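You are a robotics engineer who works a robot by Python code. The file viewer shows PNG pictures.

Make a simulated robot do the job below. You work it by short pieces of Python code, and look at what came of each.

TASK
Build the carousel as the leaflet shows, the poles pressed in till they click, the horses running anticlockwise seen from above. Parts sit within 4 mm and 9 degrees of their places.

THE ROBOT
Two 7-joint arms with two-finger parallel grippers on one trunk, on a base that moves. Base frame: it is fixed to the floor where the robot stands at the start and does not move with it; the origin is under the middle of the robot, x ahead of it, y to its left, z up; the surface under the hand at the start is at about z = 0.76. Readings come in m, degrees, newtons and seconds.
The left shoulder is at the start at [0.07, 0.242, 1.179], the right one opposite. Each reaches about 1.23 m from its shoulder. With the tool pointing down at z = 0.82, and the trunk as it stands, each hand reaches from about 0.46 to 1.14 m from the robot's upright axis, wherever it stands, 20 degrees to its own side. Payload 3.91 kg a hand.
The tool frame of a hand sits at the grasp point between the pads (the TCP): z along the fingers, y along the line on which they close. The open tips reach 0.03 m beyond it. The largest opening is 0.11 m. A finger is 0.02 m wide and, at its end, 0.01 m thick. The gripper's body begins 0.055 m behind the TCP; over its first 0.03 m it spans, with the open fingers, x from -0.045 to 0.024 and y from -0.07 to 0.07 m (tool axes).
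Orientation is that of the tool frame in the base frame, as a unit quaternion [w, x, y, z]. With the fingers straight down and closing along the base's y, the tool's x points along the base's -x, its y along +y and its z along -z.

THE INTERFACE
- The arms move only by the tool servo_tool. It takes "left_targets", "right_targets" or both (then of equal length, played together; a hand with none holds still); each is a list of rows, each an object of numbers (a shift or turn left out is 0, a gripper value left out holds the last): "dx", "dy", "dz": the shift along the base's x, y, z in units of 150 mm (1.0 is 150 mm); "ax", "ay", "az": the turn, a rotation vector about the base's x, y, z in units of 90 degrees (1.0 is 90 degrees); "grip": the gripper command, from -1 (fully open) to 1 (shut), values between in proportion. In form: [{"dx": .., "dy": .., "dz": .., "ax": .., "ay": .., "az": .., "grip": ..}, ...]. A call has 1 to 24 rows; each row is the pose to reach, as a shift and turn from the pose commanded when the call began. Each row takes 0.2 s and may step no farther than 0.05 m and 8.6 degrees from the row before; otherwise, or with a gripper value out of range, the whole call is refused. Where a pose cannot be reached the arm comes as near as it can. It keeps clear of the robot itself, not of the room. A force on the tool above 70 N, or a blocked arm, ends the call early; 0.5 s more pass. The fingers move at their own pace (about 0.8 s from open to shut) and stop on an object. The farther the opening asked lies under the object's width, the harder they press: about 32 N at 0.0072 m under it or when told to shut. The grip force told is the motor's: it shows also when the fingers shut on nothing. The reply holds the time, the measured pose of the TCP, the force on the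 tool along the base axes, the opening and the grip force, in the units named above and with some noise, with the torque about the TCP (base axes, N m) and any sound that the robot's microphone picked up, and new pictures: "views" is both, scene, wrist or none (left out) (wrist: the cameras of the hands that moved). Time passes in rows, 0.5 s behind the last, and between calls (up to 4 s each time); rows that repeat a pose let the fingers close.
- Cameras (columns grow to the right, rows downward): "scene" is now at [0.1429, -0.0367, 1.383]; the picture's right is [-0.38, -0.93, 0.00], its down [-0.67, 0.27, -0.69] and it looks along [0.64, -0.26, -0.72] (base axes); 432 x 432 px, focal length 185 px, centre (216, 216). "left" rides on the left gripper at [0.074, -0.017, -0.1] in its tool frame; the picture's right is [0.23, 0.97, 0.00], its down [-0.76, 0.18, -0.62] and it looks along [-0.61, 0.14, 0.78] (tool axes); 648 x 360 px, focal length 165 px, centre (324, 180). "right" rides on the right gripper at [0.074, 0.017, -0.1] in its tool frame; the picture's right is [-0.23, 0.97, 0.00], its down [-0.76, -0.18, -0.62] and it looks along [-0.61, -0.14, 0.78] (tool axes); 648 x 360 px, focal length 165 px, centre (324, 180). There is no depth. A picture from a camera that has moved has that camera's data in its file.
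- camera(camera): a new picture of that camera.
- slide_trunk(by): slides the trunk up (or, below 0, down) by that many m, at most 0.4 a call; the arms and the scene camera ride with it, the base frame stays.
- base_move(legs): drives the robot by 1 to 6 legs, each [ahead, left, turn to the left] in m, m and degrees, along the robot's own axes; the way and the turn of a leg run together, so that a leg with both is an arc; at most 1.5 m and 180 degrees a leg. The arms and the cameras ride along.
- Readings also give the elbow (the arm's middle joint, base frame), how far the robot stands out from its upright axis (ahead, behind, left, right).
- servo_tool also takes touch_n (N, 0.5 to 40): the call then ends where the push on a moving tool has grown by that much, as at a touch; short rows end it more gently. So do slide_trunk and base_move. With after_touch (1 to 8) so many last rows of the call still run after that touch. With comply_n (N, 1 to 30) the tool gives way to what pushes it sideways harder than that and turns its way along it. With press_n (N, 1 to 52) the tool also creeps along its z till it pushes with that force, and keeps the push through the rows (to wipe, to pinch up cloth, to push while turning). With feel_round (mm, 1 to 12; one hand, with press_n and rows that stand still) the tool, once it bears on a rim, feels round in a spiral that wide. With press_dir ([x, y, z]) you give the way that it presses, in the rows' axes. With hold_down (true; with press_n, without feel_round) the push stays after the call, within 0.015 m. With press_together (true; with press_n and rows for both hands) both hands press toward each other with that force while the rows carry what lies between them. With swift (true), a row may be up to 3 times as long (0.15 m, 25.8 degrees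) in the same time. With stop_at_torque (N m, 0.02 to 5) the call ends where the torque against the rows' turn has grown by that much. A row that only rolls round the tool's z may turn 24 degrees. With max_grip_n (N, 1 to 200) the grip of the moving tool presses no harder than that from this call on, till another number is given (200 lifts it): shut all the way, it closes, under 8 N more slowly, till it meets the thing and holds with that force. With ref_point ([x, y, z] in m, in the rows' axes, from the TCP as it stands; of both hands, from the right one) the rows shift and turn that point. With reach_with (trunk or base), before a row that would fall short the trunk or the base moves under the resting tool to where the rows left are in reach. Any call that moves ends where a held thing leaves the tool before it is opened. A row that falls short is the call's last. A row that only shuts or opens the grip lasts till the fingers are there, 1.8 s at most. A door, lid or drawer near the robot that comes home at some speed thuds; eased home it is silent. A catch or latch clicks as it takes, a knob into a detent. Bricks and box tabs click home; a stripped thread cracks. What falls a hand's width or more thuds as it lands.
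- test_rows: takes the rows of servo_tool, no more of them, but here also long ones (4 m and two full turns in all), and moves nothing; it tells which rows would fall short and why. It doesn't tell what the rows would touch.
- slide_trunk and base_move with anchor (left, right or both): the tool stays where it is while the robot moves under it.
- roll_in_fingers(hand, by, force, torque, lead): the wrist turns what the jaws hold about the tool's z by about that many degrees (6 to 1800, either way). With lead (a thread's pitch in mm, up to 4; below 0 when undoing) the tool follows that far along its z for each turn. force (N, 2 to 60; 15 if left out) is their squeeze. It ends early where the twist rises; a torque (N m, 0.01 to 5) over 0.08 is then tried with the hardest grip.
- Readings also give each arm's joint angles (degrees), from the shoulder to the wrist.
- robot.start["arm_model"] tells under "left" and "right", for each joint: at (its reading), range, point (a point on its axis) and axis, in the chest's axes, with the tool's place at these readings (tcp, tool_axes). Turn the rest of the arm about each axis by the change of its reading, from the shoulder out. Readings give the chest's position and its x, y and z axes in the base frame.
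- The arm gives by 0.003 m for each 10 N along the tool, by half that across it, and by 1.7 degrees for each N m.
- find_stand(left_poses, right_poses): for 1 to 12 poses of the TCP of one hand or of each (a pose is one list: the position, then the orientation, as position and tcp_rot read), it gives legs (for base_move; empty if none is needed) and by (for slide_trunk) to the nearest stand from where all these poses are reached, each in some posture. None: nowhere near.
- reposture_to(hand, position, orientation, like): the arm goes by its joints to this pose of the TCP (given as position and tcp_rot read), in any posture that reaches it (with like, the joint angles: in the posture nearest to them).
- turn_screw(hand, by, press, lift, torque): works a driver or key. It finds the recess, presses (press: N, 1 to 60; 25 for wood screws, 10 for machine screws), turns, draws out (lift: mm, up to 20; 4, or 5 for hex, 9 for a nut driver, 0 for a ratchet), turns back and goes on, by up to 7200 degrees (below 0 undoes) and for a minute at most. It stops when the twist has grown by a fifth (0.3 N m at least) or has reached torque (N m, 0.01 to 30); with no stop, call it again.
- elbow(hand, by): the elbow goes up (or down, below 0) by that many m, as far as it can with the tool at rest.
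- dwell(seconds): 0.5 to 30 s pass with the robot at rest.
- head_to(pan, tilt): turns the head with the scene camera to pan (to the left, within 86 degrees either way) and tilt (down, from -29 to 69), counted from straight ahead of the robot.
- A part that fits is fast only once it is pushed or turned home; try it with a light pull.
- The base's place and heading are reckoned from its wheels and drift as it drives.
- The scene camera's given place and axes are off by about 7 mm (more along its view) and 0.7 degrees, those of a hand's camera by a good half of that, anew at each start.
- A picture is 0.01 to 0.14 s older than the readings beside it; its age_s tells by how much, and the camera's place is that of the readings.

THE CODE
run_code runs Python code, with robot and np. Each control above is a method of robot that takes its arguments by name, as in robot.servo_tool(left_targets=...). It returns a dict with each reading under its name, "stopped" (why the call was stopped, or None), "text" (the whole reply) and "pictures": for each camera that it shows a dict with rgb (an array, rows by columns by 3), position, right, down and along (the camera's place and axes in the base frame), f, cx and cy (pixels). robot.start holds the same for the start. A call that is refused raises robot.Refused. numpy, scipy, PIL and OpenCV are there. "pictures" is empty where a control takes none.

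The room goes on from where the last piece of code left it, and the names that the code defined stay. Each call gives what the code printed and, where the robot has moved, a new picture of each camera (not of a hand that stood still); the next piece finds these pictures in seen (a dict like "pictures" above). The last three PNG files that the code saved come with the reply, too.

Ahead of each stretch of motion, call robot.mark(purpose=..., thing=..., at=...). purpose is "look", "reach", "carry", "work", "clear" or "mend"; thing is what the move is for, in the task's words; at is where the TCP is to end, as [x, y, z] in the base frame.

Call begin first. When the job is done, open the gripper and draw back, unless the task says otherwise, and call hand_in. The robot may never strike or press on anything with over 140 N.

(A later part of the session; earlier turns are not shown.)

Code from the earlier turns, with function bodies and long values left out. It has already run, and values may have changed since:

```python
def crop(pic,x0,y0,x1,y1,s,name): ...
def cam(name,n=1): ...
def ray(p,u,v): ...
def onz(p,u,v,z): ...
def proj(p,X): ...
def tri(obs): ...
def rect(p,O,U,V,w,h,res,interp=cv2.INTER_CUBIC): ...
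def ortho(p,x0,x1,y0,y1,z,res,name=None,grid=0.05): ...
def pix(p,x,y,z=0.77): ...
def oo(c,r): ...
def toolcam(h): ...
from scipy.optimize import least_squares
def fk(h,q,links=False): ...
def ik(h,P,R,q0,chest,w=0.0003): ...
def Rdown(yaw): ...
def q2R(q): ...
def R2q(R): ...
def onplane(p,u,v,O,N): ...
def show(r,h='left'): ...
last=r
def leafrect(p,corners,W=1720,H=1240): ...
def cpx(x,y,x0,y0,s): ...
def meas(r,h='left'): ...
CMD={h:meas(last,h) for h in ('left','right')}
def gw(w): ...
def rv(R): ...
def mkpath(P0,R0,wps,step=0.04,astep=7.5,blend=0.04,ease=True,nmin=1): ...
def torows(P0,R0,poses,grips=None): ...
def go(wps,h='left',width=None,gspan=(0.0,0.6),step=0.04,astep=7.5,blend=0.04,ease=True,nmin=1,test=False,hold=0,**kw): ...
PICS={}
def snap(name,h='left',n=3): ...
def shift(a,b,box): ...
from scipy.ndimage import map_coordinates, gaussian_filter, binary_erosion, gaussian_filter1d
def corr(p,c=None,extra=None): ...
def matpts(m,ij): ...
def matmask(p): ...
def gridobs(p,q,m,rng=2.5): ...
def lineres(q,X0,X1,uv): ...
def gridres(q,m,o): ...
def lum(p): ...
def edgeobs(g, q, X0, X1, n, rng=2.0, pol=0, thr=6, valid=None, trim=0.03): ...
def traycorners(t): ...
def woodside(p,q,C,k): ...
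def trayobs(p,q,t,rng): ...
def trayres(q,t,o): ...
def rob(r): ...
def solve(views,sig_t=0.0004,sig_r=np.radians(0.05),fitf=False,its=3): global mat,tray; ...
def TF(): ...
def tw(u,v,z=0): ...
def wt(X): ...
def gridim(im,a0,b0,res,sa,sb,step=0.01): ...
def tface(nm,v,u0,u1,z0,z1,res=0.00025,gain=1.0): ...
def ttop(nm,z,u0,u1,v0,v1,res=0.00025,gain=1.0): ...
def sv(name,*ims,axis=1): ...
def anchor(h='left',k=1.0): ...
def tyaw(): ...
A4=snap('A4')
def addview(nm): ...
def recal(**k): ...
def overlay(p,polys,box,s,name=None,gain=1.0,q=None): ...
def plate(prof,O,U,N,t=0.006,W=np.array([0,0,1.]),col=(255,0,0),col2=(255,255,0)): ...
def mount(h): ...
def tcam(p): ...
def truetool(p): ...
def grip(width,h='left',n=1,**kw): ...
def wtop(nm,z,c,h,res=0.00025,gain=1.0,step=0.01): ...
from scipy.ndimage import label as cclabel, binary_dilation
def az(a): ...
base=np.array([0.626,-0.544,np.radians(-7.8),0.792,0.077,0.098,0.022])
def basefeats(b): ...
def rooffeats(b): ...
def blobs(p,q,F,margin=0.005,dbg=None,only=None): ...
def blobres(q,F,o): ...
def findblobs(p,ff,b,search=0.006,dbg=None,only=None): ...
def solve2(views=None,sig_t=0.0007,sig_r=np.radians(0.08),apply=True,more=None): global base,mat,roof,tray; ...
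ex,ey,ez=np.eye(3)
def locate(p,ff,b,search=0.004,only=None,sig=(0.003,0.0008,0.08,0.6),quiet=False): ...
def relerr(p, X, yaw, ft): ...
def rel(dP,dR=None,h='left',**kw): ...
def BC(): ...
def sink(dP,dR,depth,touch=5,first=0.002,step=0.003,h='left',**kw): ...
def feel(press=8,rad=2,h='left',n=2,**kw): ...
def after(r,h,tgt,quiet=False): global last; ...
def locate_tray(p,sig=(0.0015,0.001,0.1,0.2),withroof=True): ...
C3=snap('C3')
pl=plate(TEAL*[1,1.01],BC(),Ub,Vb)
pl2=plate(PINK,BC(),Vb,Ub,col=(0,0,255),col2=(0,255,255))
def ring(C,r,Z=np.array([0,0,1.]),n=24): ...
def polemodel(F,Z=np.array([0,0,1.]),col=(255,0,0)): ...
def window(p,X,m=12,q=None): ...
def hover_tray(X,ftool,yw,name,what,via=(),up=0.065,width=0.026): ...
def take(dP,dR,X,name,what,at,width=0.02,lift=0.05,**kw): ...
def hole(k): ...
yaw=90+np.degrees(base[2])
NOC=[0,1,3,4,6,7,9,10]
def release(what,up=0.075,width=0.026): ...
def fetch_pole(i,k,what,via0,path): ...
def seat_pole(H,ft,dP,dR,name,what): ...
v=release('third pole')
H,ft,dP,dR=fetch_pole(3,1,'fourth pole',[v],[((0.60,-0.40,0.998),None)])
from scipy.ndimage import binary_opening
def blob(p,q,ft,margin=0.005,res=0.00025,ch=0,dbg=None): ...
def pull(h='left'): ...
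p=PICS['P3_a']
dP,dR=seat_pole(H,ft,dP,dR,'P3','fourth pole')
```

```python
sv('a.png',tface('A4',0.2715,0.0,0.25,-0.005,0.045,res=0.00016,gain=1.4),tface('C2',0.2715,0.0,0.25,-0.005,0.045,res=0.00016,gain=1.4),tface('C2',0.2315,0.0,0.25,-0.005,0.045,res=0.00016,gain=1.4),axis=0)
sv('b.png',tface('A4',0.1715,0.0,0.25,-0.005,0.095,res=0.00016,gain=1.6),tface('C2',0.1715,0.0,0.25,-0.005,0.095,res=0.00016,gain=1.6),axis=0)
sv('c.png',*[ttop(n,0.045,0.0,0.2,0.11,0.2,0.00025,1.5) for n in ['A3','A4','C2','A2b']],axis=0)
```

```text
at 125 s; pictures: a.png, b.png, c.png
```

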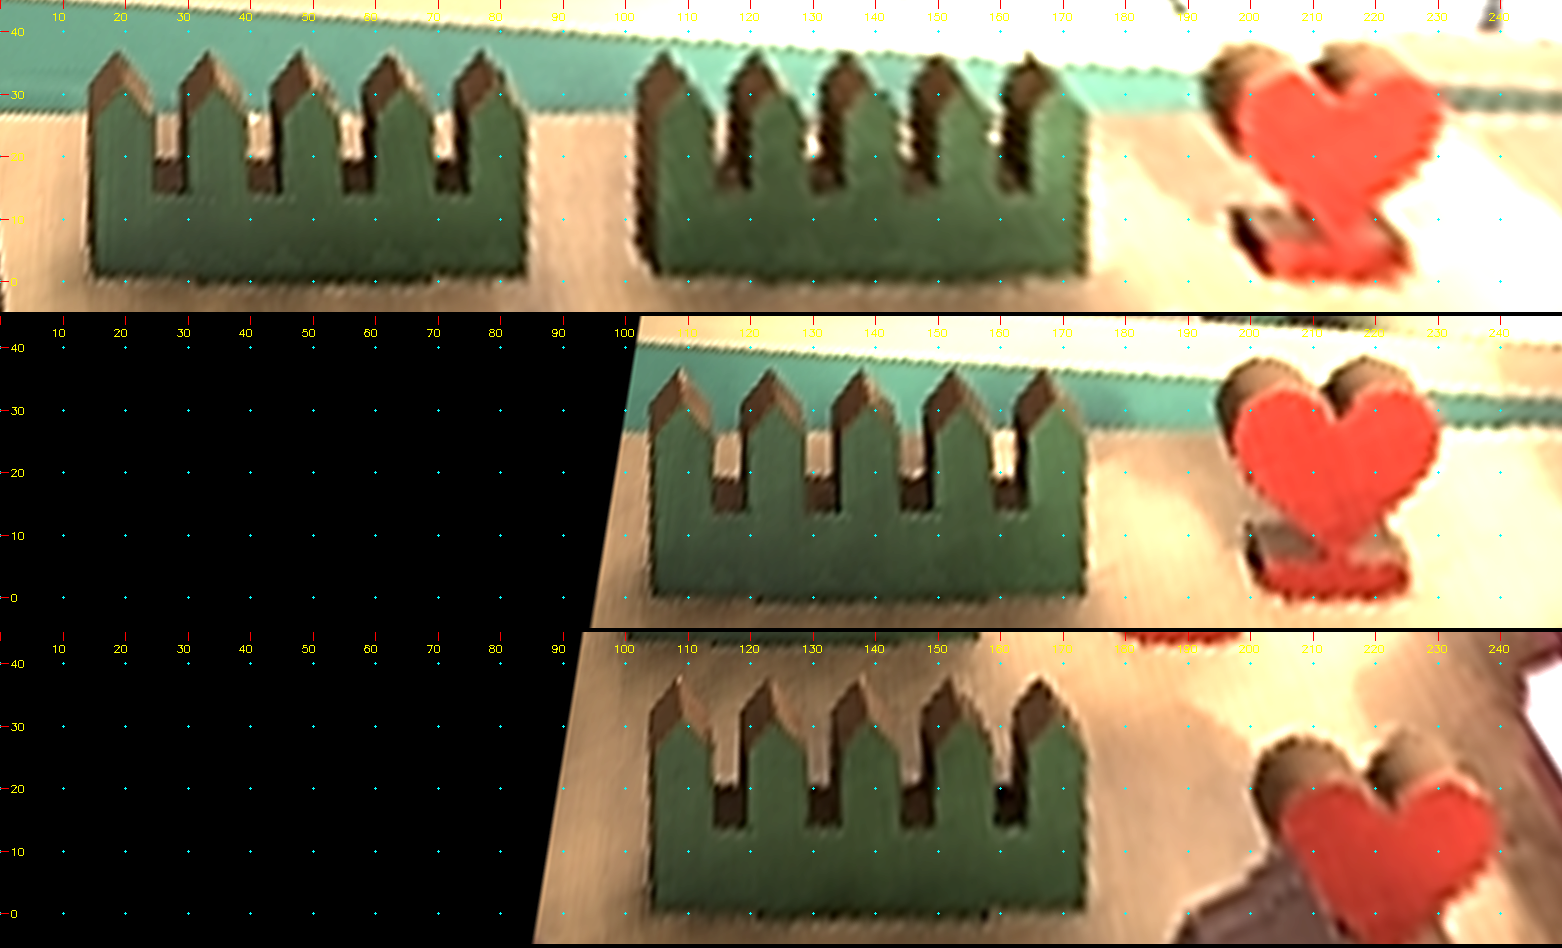

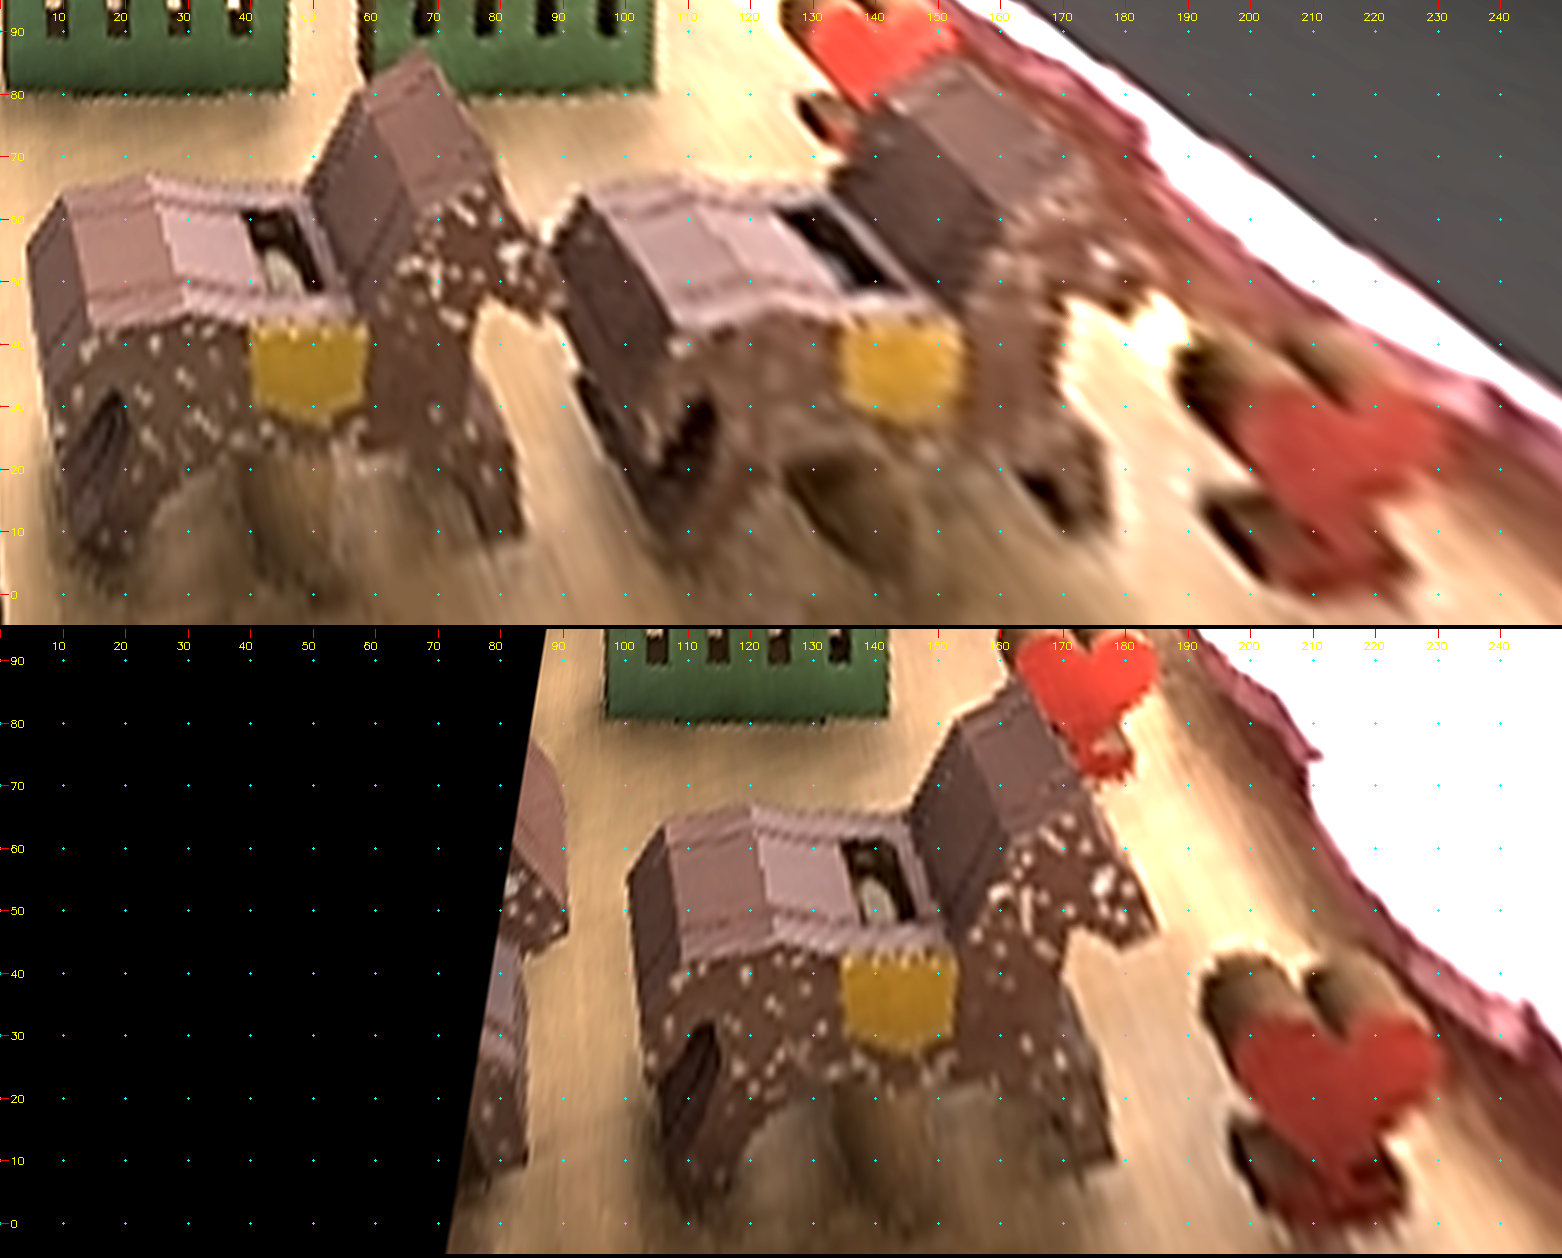

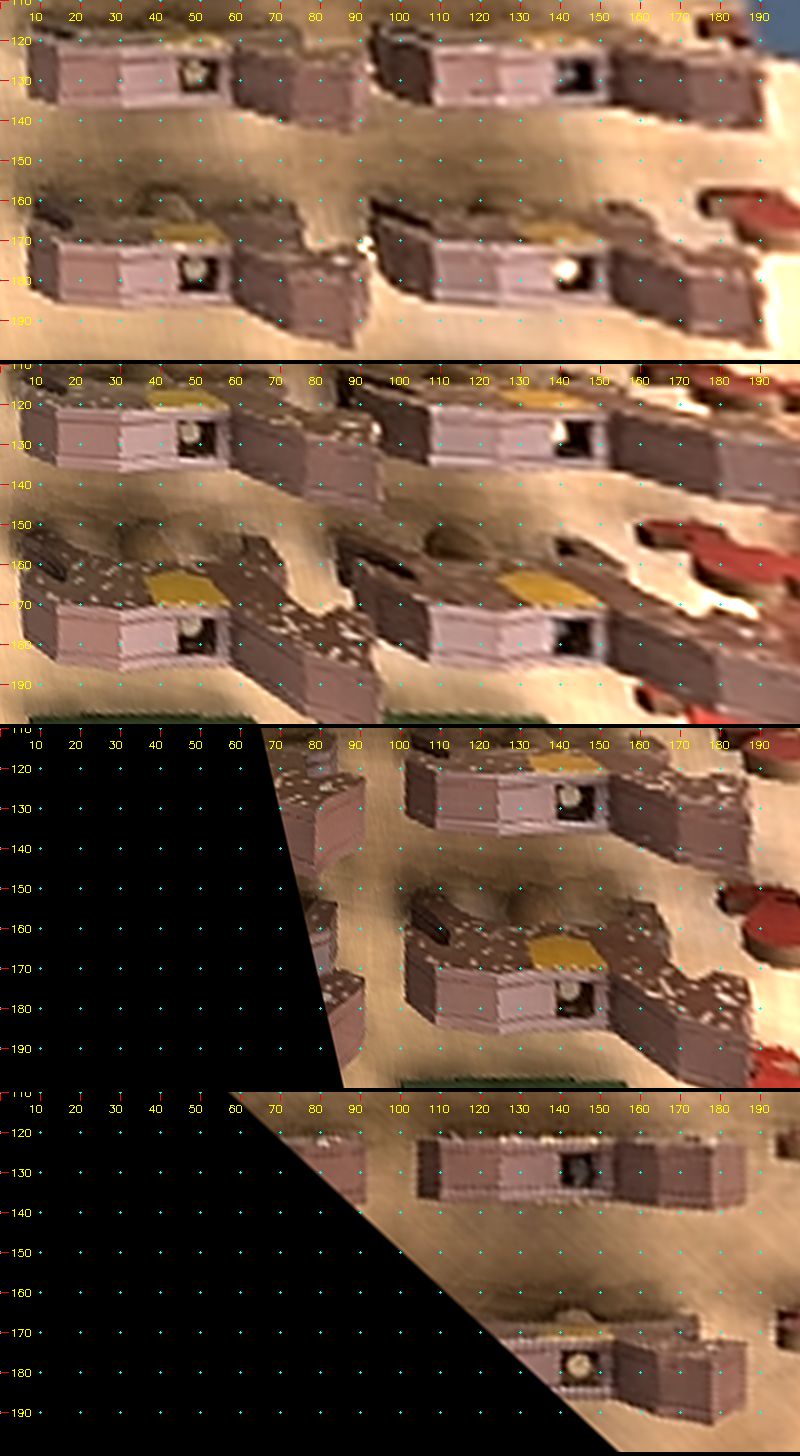

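```python
c=tcam(A4)
def tooltri(uv1,y1,uv2,y2):
    c1=dict(c);c2=dict(c);c1['position']=c['position']-[0,y1,0];c2['position']=c['position']-[0,y2,0]
    return tri([(c1,*uv1),(c2,*uv2)])
print('tip',tooltri((250,136.3),-0.0551,(312.5,149.3),-0.00275))
robot.mark(purpose='clear',thing='fourth pole',at=[0.575,-0.483,1.04])
grip(0.026)
r=robot.slide_trunk(by=0.12); after(r,'left',None); CMD['right']=meas(r,'right'); print(r['left_elbow'],r['chest position'])
E1=snap('E1'); o=locate(E1,basefeats,base,only=[1,4,7,10])
pm=sum([polemodel(hole(k)) for k in range(4)],[])
sv('a.png',overlay(E1,pm+pl+pl2,(270,40,430,200),6))
```

```text
tip (array([ 0.00739776, -0.00632998,  0.02812748]), [array([-0. ,  0.2]), array([ 0. , -0.1])])
t125.6 l P[ 0.5742 -0.482   0.9209] err[-0.2  0.6  0.5] ang[ 0.24 -0.1   0.09] F[0.0, 0.2, 0.9] M[-0.01, -0.01, 0.01] w0.0261 g0.1 q[ 80  33 -87 121  81 -92 -10]  
t127.7 l P[ 0.5748 -0.4823  1.0405] err[0. 0. 0.] ang[0. 0. 0.] F[0.0, -0.9, 0.3] M[0.0, 0.02, -0.02] w0.0261 g0.1 q[ 81  33 -87 122  82 -92 -10]  
[0.5063, 0.0166, 1.2212] [-0.0164, -0.4948, 1.2963]
locate [1 4 7] rms 0.03 rot [ 0.01 -0.   -0.8 ] t [ 0.7  1.5 -0.1]
at 128 s; pictures: scene, right, left, a.png
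```

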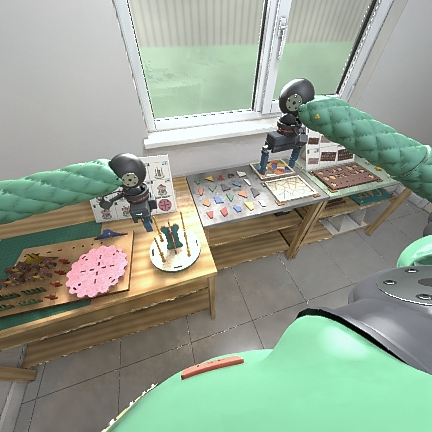

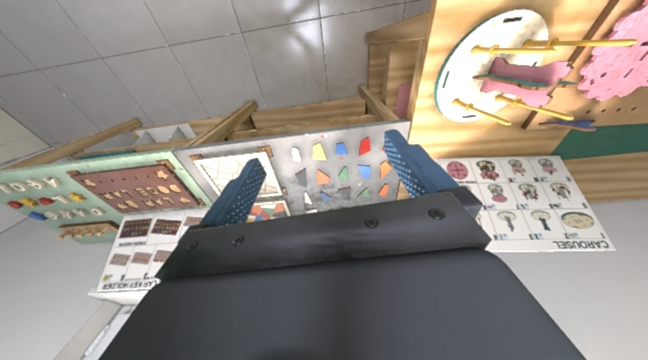

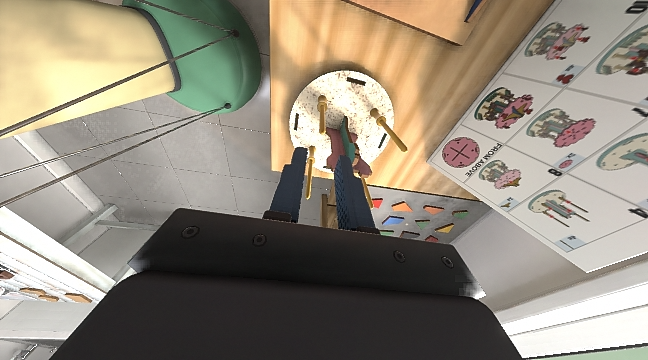

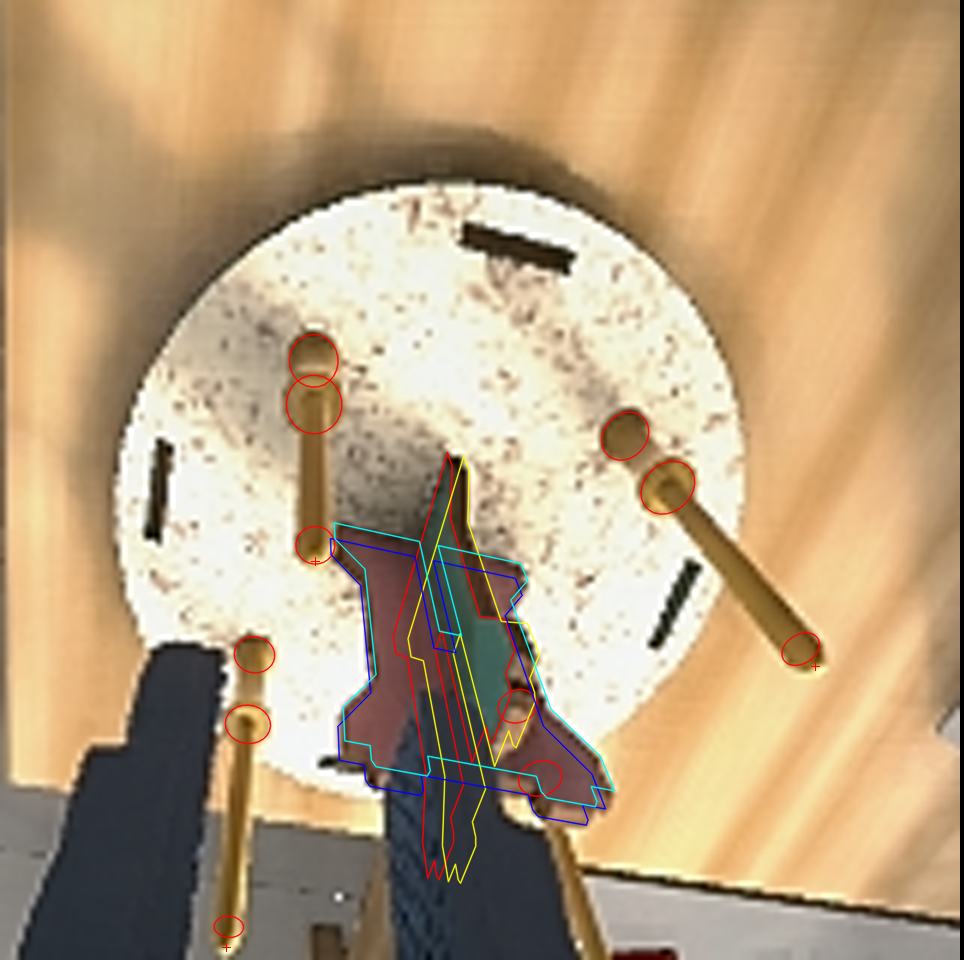

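```python
def rebase(names,only=NOC):
    global base
    obs=[]
    for n in names:
        p=PICS[n]; o=findblobs(p,basefeats,base,0.003,only=only); obs.append((corr(p,None,np.zeros(6)),o))
    def f(x):
        b=base.copy(); b[:3]=x; F=basefeats(b); return np.concatenate([blobres(q,F,o) for q,o in obs])
    s=least_squares(f,base[:3],x_scale=0.001); print('base moved',((s.x[:2]-base[:2])*1000).round(1),np.degrees(s.x[2]-base[2]).round(2),'rms',np.sqrt((s.fun**2).mean()).round(2))
    base=base.copy(); base[:3]=s.x
rebase(['E1','P3c'])
print(base[:2],np.degrees(base[2]))
fh=[(0,0),(34.5,0),(34.5,25),(29.7,30.5),(24.8,25),(24.8,14),(19.8,14),(19.8,25),(14.9,30.5),(10,25),(10,14),(5,14),(5,25),(0,30.5)]
FENCE=np.array(fh+[(-a,b) for a,b in fh[::-1]])/1000
FU=[(0.1392,0.2745),(0.1392,0.2345),(0.0495,0.2745),(0.0495,0.2345)]
FT_F=np.array([-0.008,0,0.034])
X=tw(*FU[0])
dP,dR=hover_tray(X,FT_F,tyaw(),'F0_h','first fence',via=[((0.585,-0.36,1.02),None)],up=0.055,width=0.024)
p=PICS['F0_h']; O,U,V=TF()
sv('a.png',overlay(p,plate(FENCE,X,U,V),(280,60,380,200),8,gain=1.2))
```

```text
base moved [0.5 0.2] 0.69 rms 0.41
[ 0.62432573 -0.54424248] -7.122158320206476
t131.6 l P[0.5871 0.0133 0.8738] err[-1.9  1.6  0.3] ang[-0.22  0.26  0.01] F[0.2, -0.1, -0.4] M[0.0, 0.02, 0.02] w0.0243 g0.0 q[ 70  77 -93 112  77 -71 -62]  
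locate_tray 88 29 0 rms 0.71 rot [ 0.07 -0.08 -0.06] t [-0.6  0.2  0.8]
  point off [-0.9  0.5 55. ] turn needed [ 0.31 -0.09 -0.14]
at 132 s; pictures: scene, left, a.png
```

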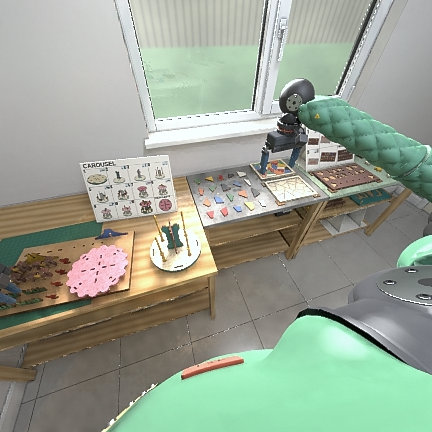

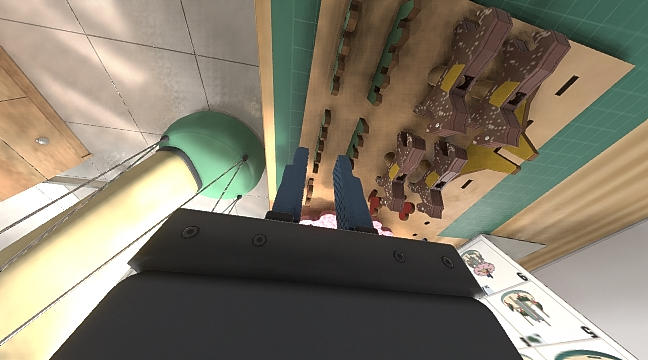

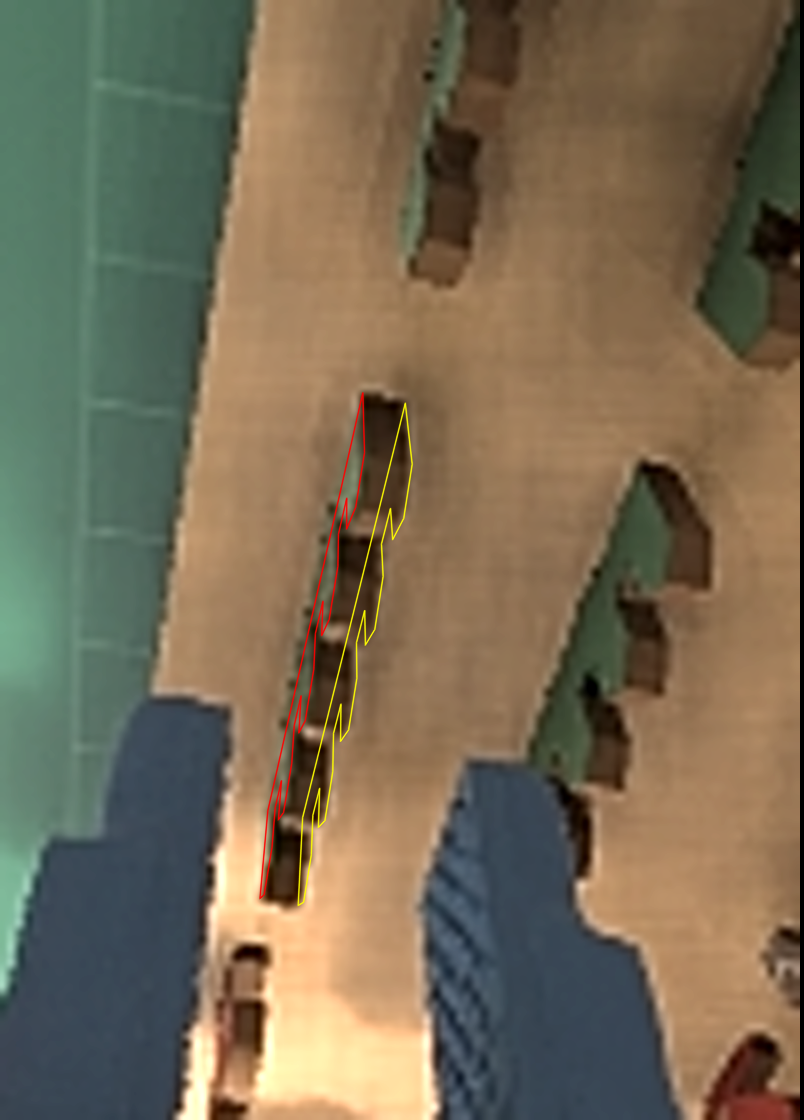

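```python
def fslot(k): return basefeats(base)[3*k+1][0], np.degrees(base[2])+90*k-90+(360 if k==0 else 0)
S,yf=fslot(3); Rf=Rdown(yf); out=az(base[2]+3*np.pi/2)
ft,up=take(dP,dR,X,'F0_g','first fence',S-Rf@FT_F,width=0.018)
P=CMD['left'][0]; anchor(k=0.5); T=S-Rf@ft
wps=[(P+[0,0,0.07],None),((0.59,-0.36,1.035),Rdown(135)),(np.r_[T[:2]+out[:2]*0.008,1.035],Rf),(T+[0,0,0.08],None)]
print(go(wps,test=True))
go(wps,step=0.045,blend=0.045,hold=1)
p=snap('F0_a'); locate(p,basefeats,base,only=[1,4,7,10]); dP,dR=relerr(p,S+[0,0,0.02],yf,ft)
fm=plate(FENCE,ft,ex,-ey,W=-ez)
sv('a.png',overlay(PICS['F0_g'],fm,(295,100,355,200),8,q=tcam(p),gain=1.2),overlay(p,fm,(295,100,355,200),8,q=tcam(p)))
Rr=snap('R_F0','right'); crop(Rr,420,0,648,150,6,'b.png'); crop(cam('scene',3),120,150,230,280,8,'c.png')
```

```text
t133.0 l P[0.5875 0.011  0.8197] err[-2.3 -0.   1.1] ang[-0.38  0.18  0.23] F[-0.4, 0.5, 0.0] M[-0.04, 0.0, -0.03] w0.0184 g0.0 q[ 66  74 -94 109  74 -67 -61]  
t133.8 l P[0.5875 0.0112 0.8192] err[-2.3  0.2  0.6] ang[0.19 0.21 0.23] F[0.1, 0.1, 0.0] M[0.02, -0.03, -0.01] w0.0051 g32.2 q[ 66  74 -94 109  73 -67 -61]  
locate_tray 39 13 0 rms 0.58 rot [ 0.06 -0.12 -0.06] t [0.4 1.  0.1]
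seated foot in tool [-0.0073  0.      0.0347] U [-1.     -0.0024 -0.0072] up [ 0.0072 -0.0011 -1.    ]
every row is in reach
t139.2 l P[ 0.6055 -0.6423  0.9027] err[0.8 0.  2. ] ang[ 0.1  -0.24 -0.33] F[-0.1, 0.2, 0.3] M[-0.01, -0.01, -0.01] w0.0051 g31.6 q[ 71  15 -91 103  70 -88  81]  
locate [ 1  7 10] rms 0.05 rot [-0.   -0.03 -0.09] t [ 2.6 -0.3 -0.3]
  point off [ 2.3 -0.1 61.2] turn needed [-0.03  0.3   0.54]
at 139 s; pictures: scene, left, a.png, b.png, c.png
```

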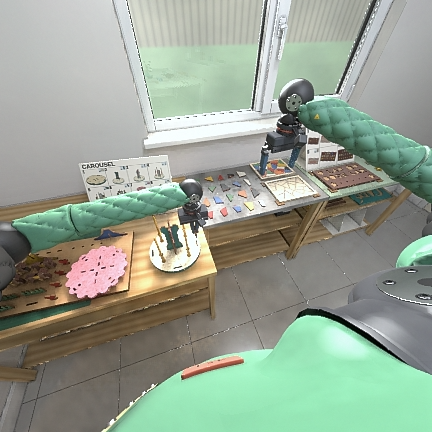

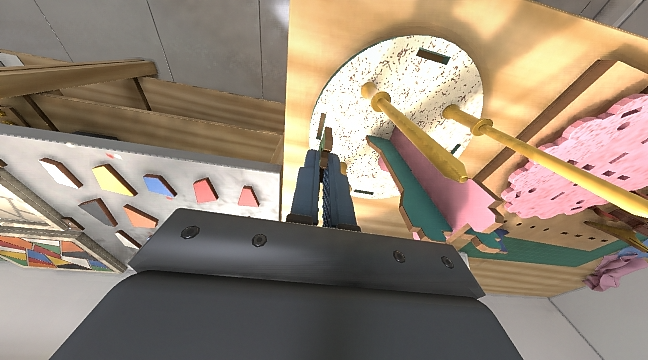

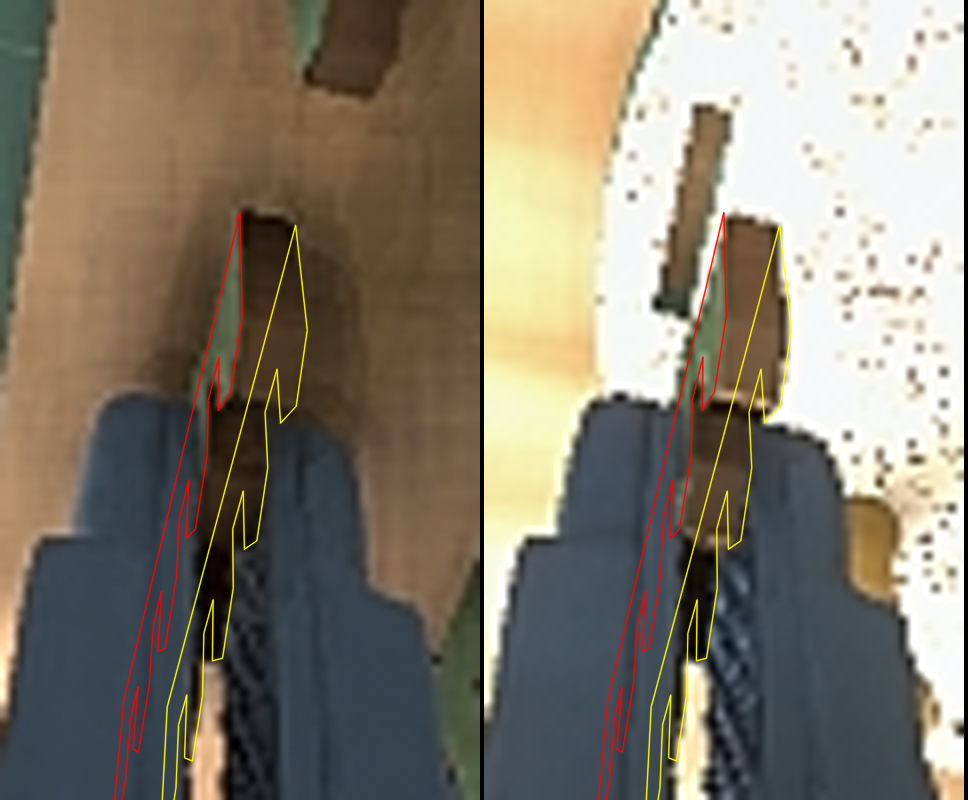

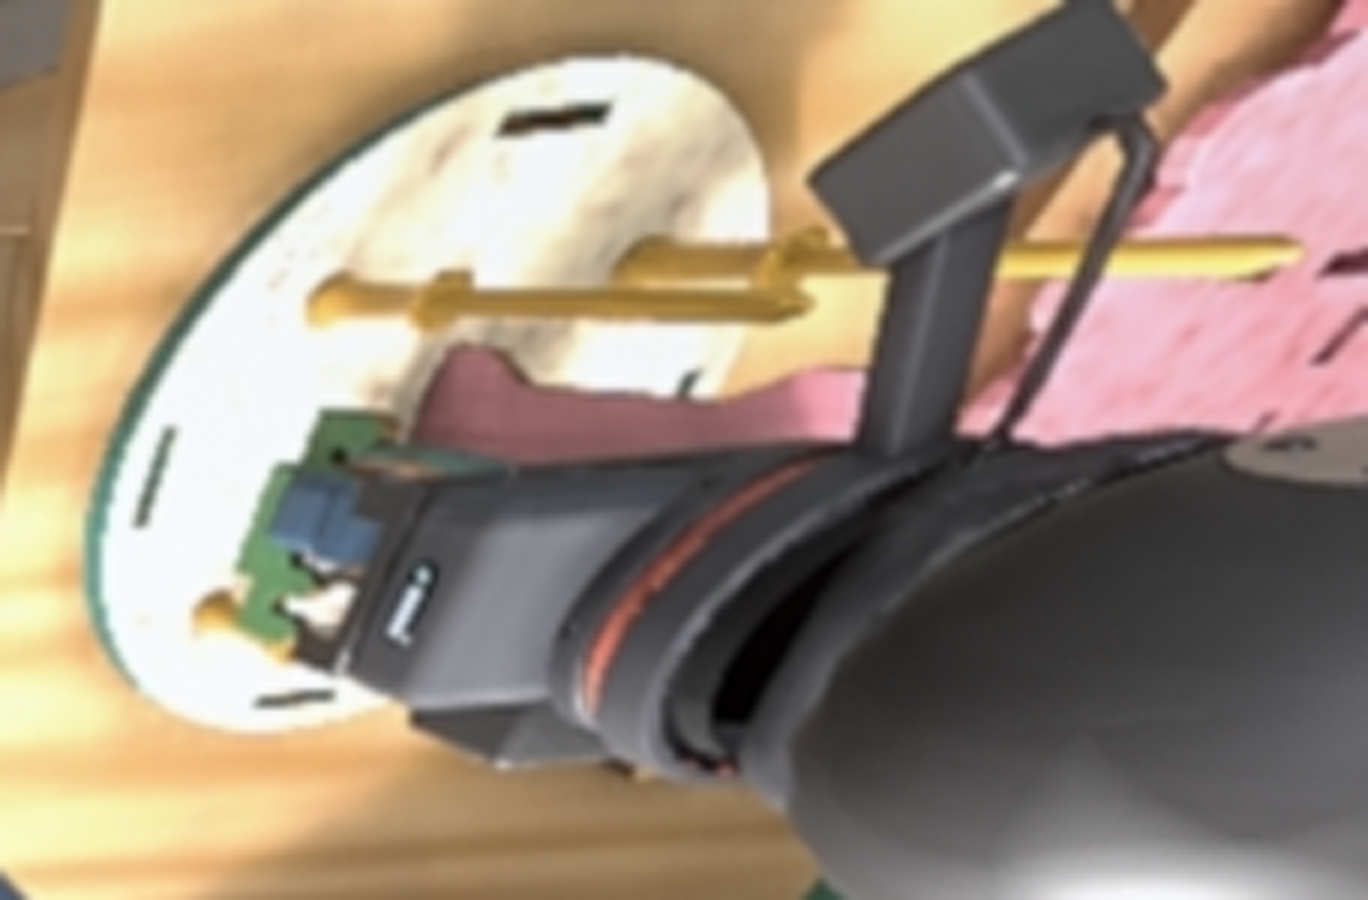

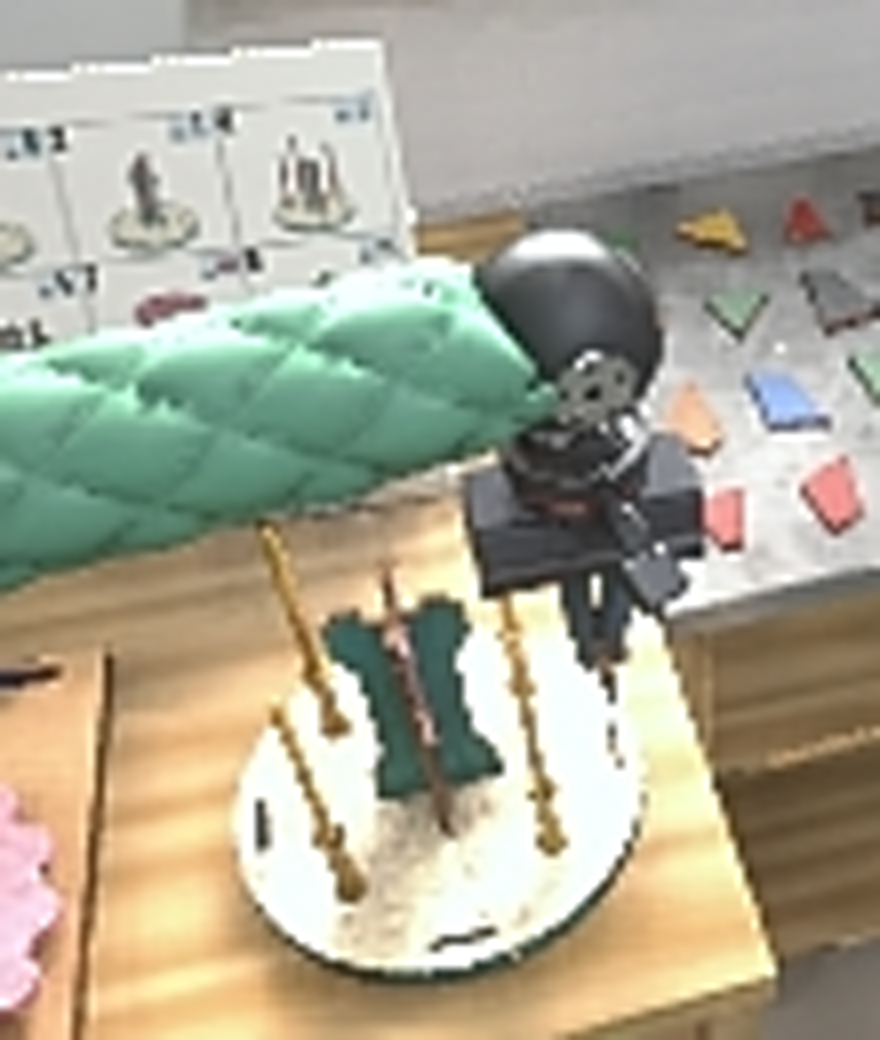

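```python
print(last['left_elbow'])
FS=[1,4,7,10]
dP,dR=relerr(p,S+[0,0,0.017],yf,ft)
sink(dP,dR,-dP[2],touch=3,first=0.005,step=0.006); print(last['left_elbow'])
p=snap('F0_b'); locate(p,basefeats,base,only=FS); dP,dR=relerr(p,S,yf,ft)
def slotpoly(k,hl=0.0183,hw=0.0036):
    C,a,_,_,_=basefeats(base)[3*k+1]; U=az(a);V=az(a+np.pi/2); return [(np.array([C+s*hl*U+t*hw*V for s,t in [(1,1),(1,-1),(-1,-1),(-1,1),(1,1)]]),(255,0,0))]
sv('a.png',overlay(p,slotpoly(3),(295,100,355,200),8),overlay(p,[],(150,0,648,250),3))
Rr=snap('R_F0b','right'); crop(Rr,420,0,648,150,6,'b.png')
```

```text
[0.5443, -0.1435, 1.1247]
  point off [ 2.3 -0.1 64.2] turn needed [-0.03  0.3   0.54]
t142.3 l P[ 0.604  -0.6417  0.8368] err[1.4 0.6 0.3] ang[-0.19 -0.17 -0.19] F[-0.5, 0.2, 0.1] M[0.0, 0.01, 0.02] w0.0051 g31.8 q[ 67  15 -93 100  66 -85  80]  
[0.5299, -0.1438, 1.0929]
locate [1 7] rms 0.03 rot [-0.02  0.02 -0.11] t [ 1.3 -0.5 -0.9]
  point off [ 0.8  1.1 15.5] turn needed [ 0.13 -0.07 -0.32]
at 142 s; pictures: scene, left, a.png, b.png
```

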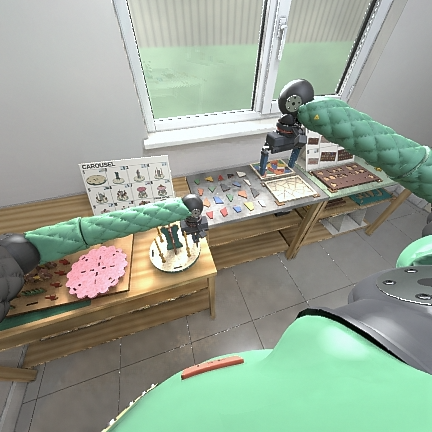

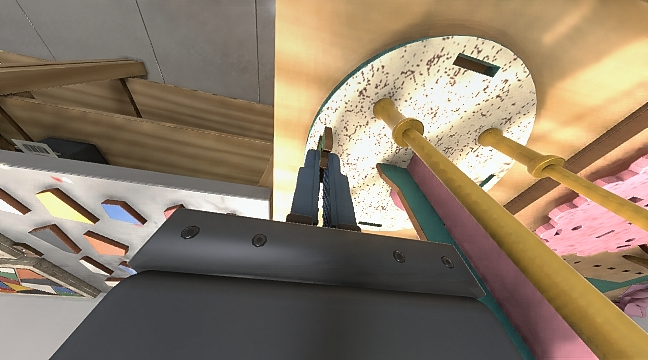

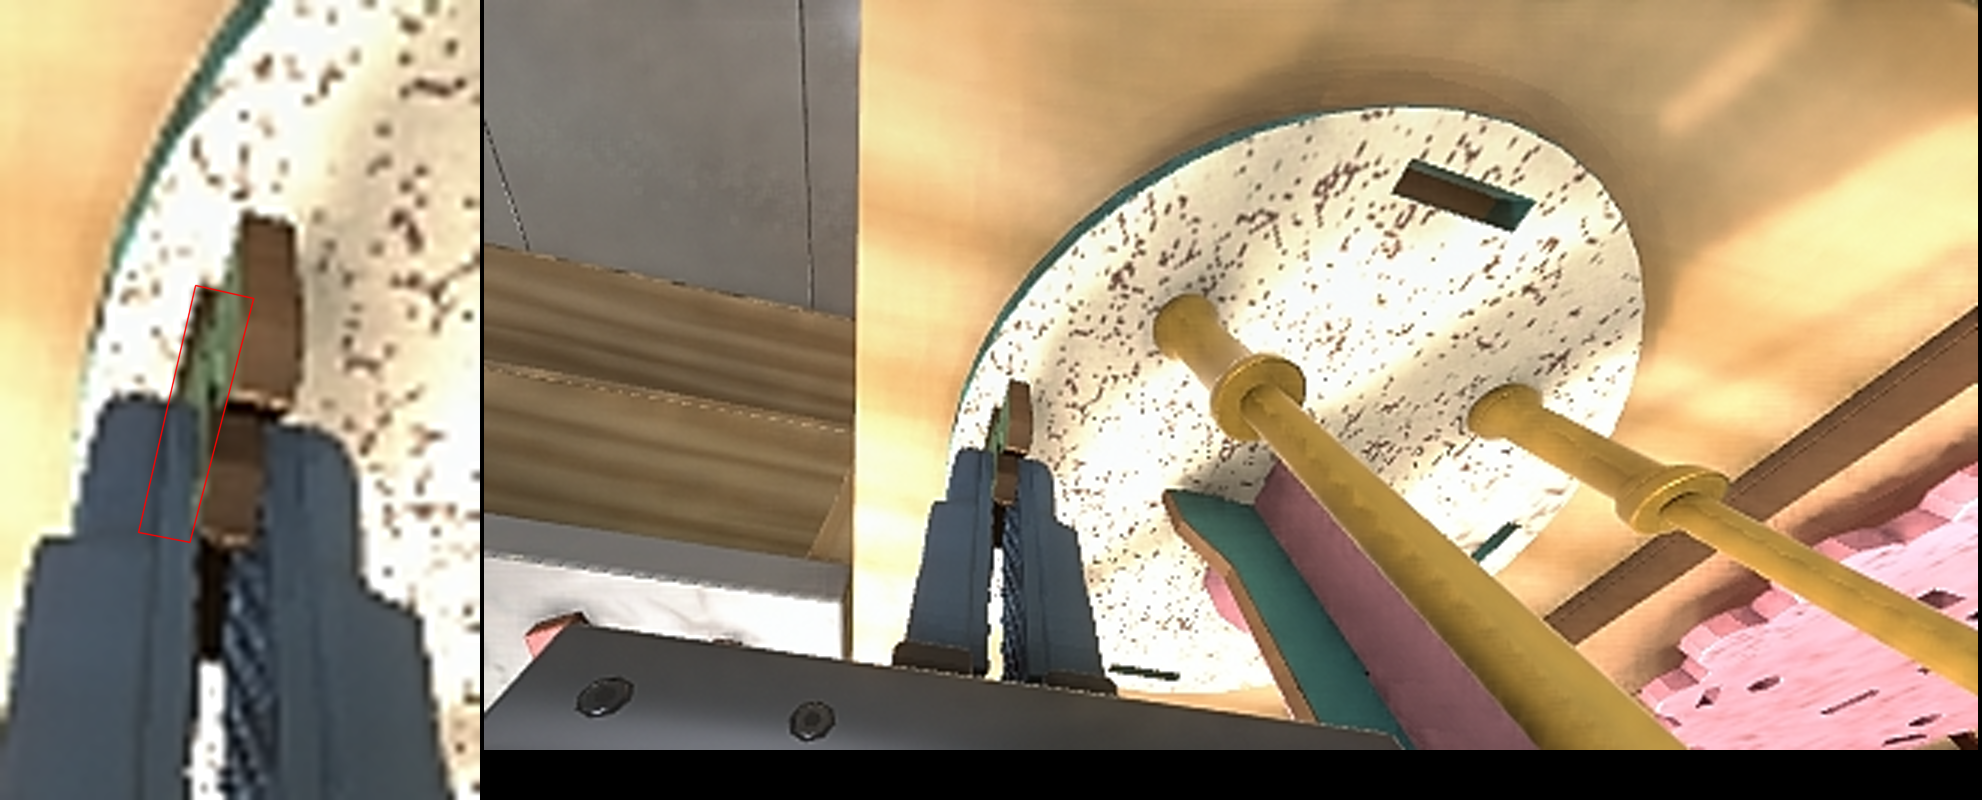

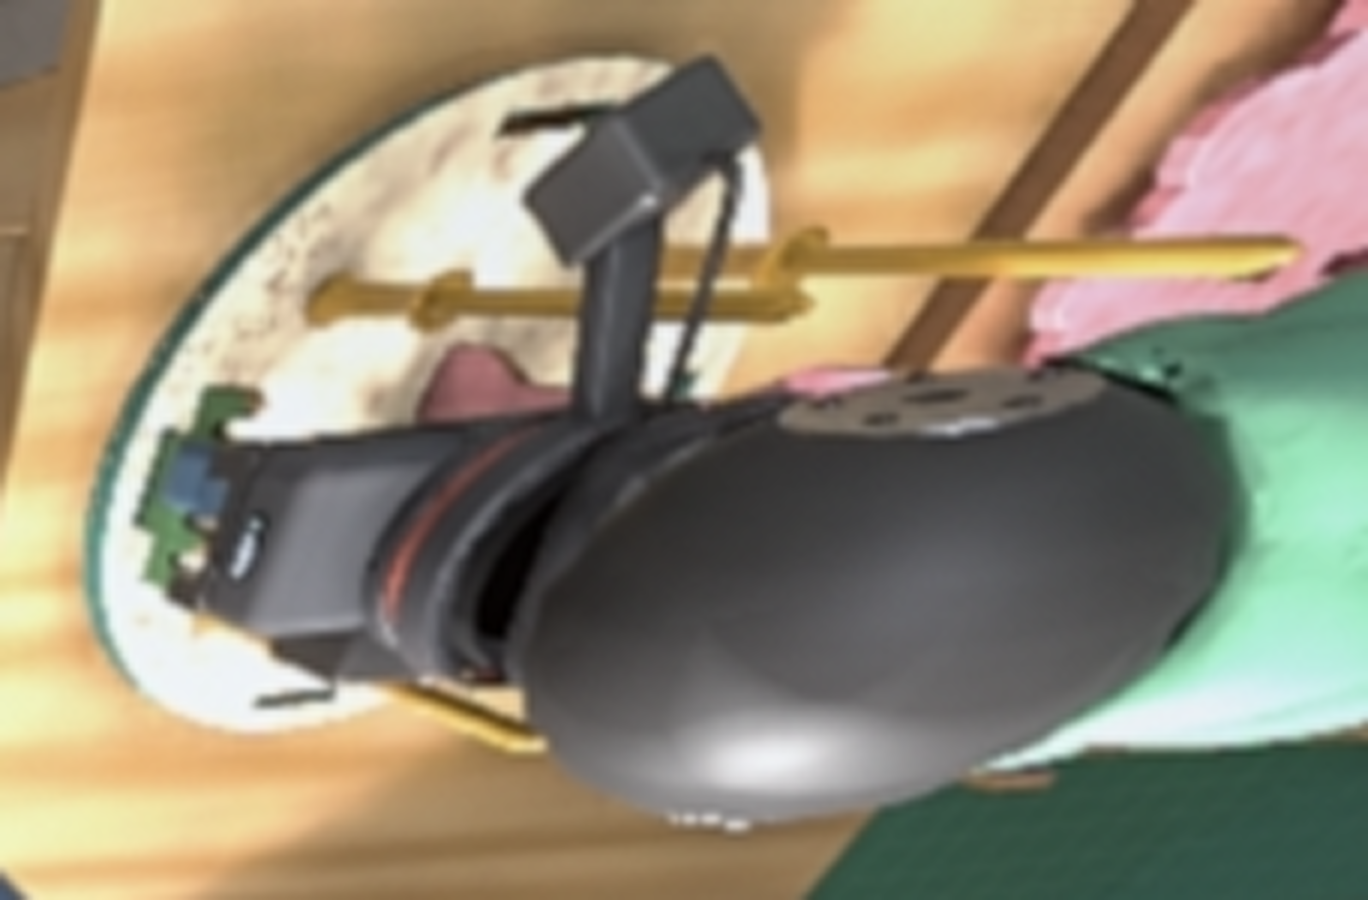

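```python
robot.mark(purpose='work',thing='first fence',at=(S-Rf@ft).tolist())
sink(dP,None,-dP[2]+0.003,touch=7,first=0.0015)
p=snap('F0_c'); locate(p,basefeats,base,only=FS); dP,dR=relerr(p,S,yf,ft)
sv('a.png',overlay(p,slotpoly(3)+plate(FENCE,S,Rf[:,0],-Rf[:,1],col=(0,0,255)),(295,100,355,200),8))
```

```text
t144.4 l P[ 0.6023 -0.6427  0.8217] err[0. 0. 0.] ang[0. 0. 0.] F[-0.2, 2.1, 0.0] M[0.13, 0.0, -0.03] w0.0051 g31.6 q[ 66  14 -94  99  65 -84  80] | STOP: stopped in row 7 (left hand): the force on the tool changed by as much as was asked; the commanded pose now lies on the row's line 
locate [7] rms 0.0 rot [-0.   -0.   -0.02] t [ 0.2 -0.6 -0. ]
  point off [-0.5 -0.3  0.9] turn needed [ 0.   -0.06 -0.35]
at 144 s; pictures: scene, left, a.png
```

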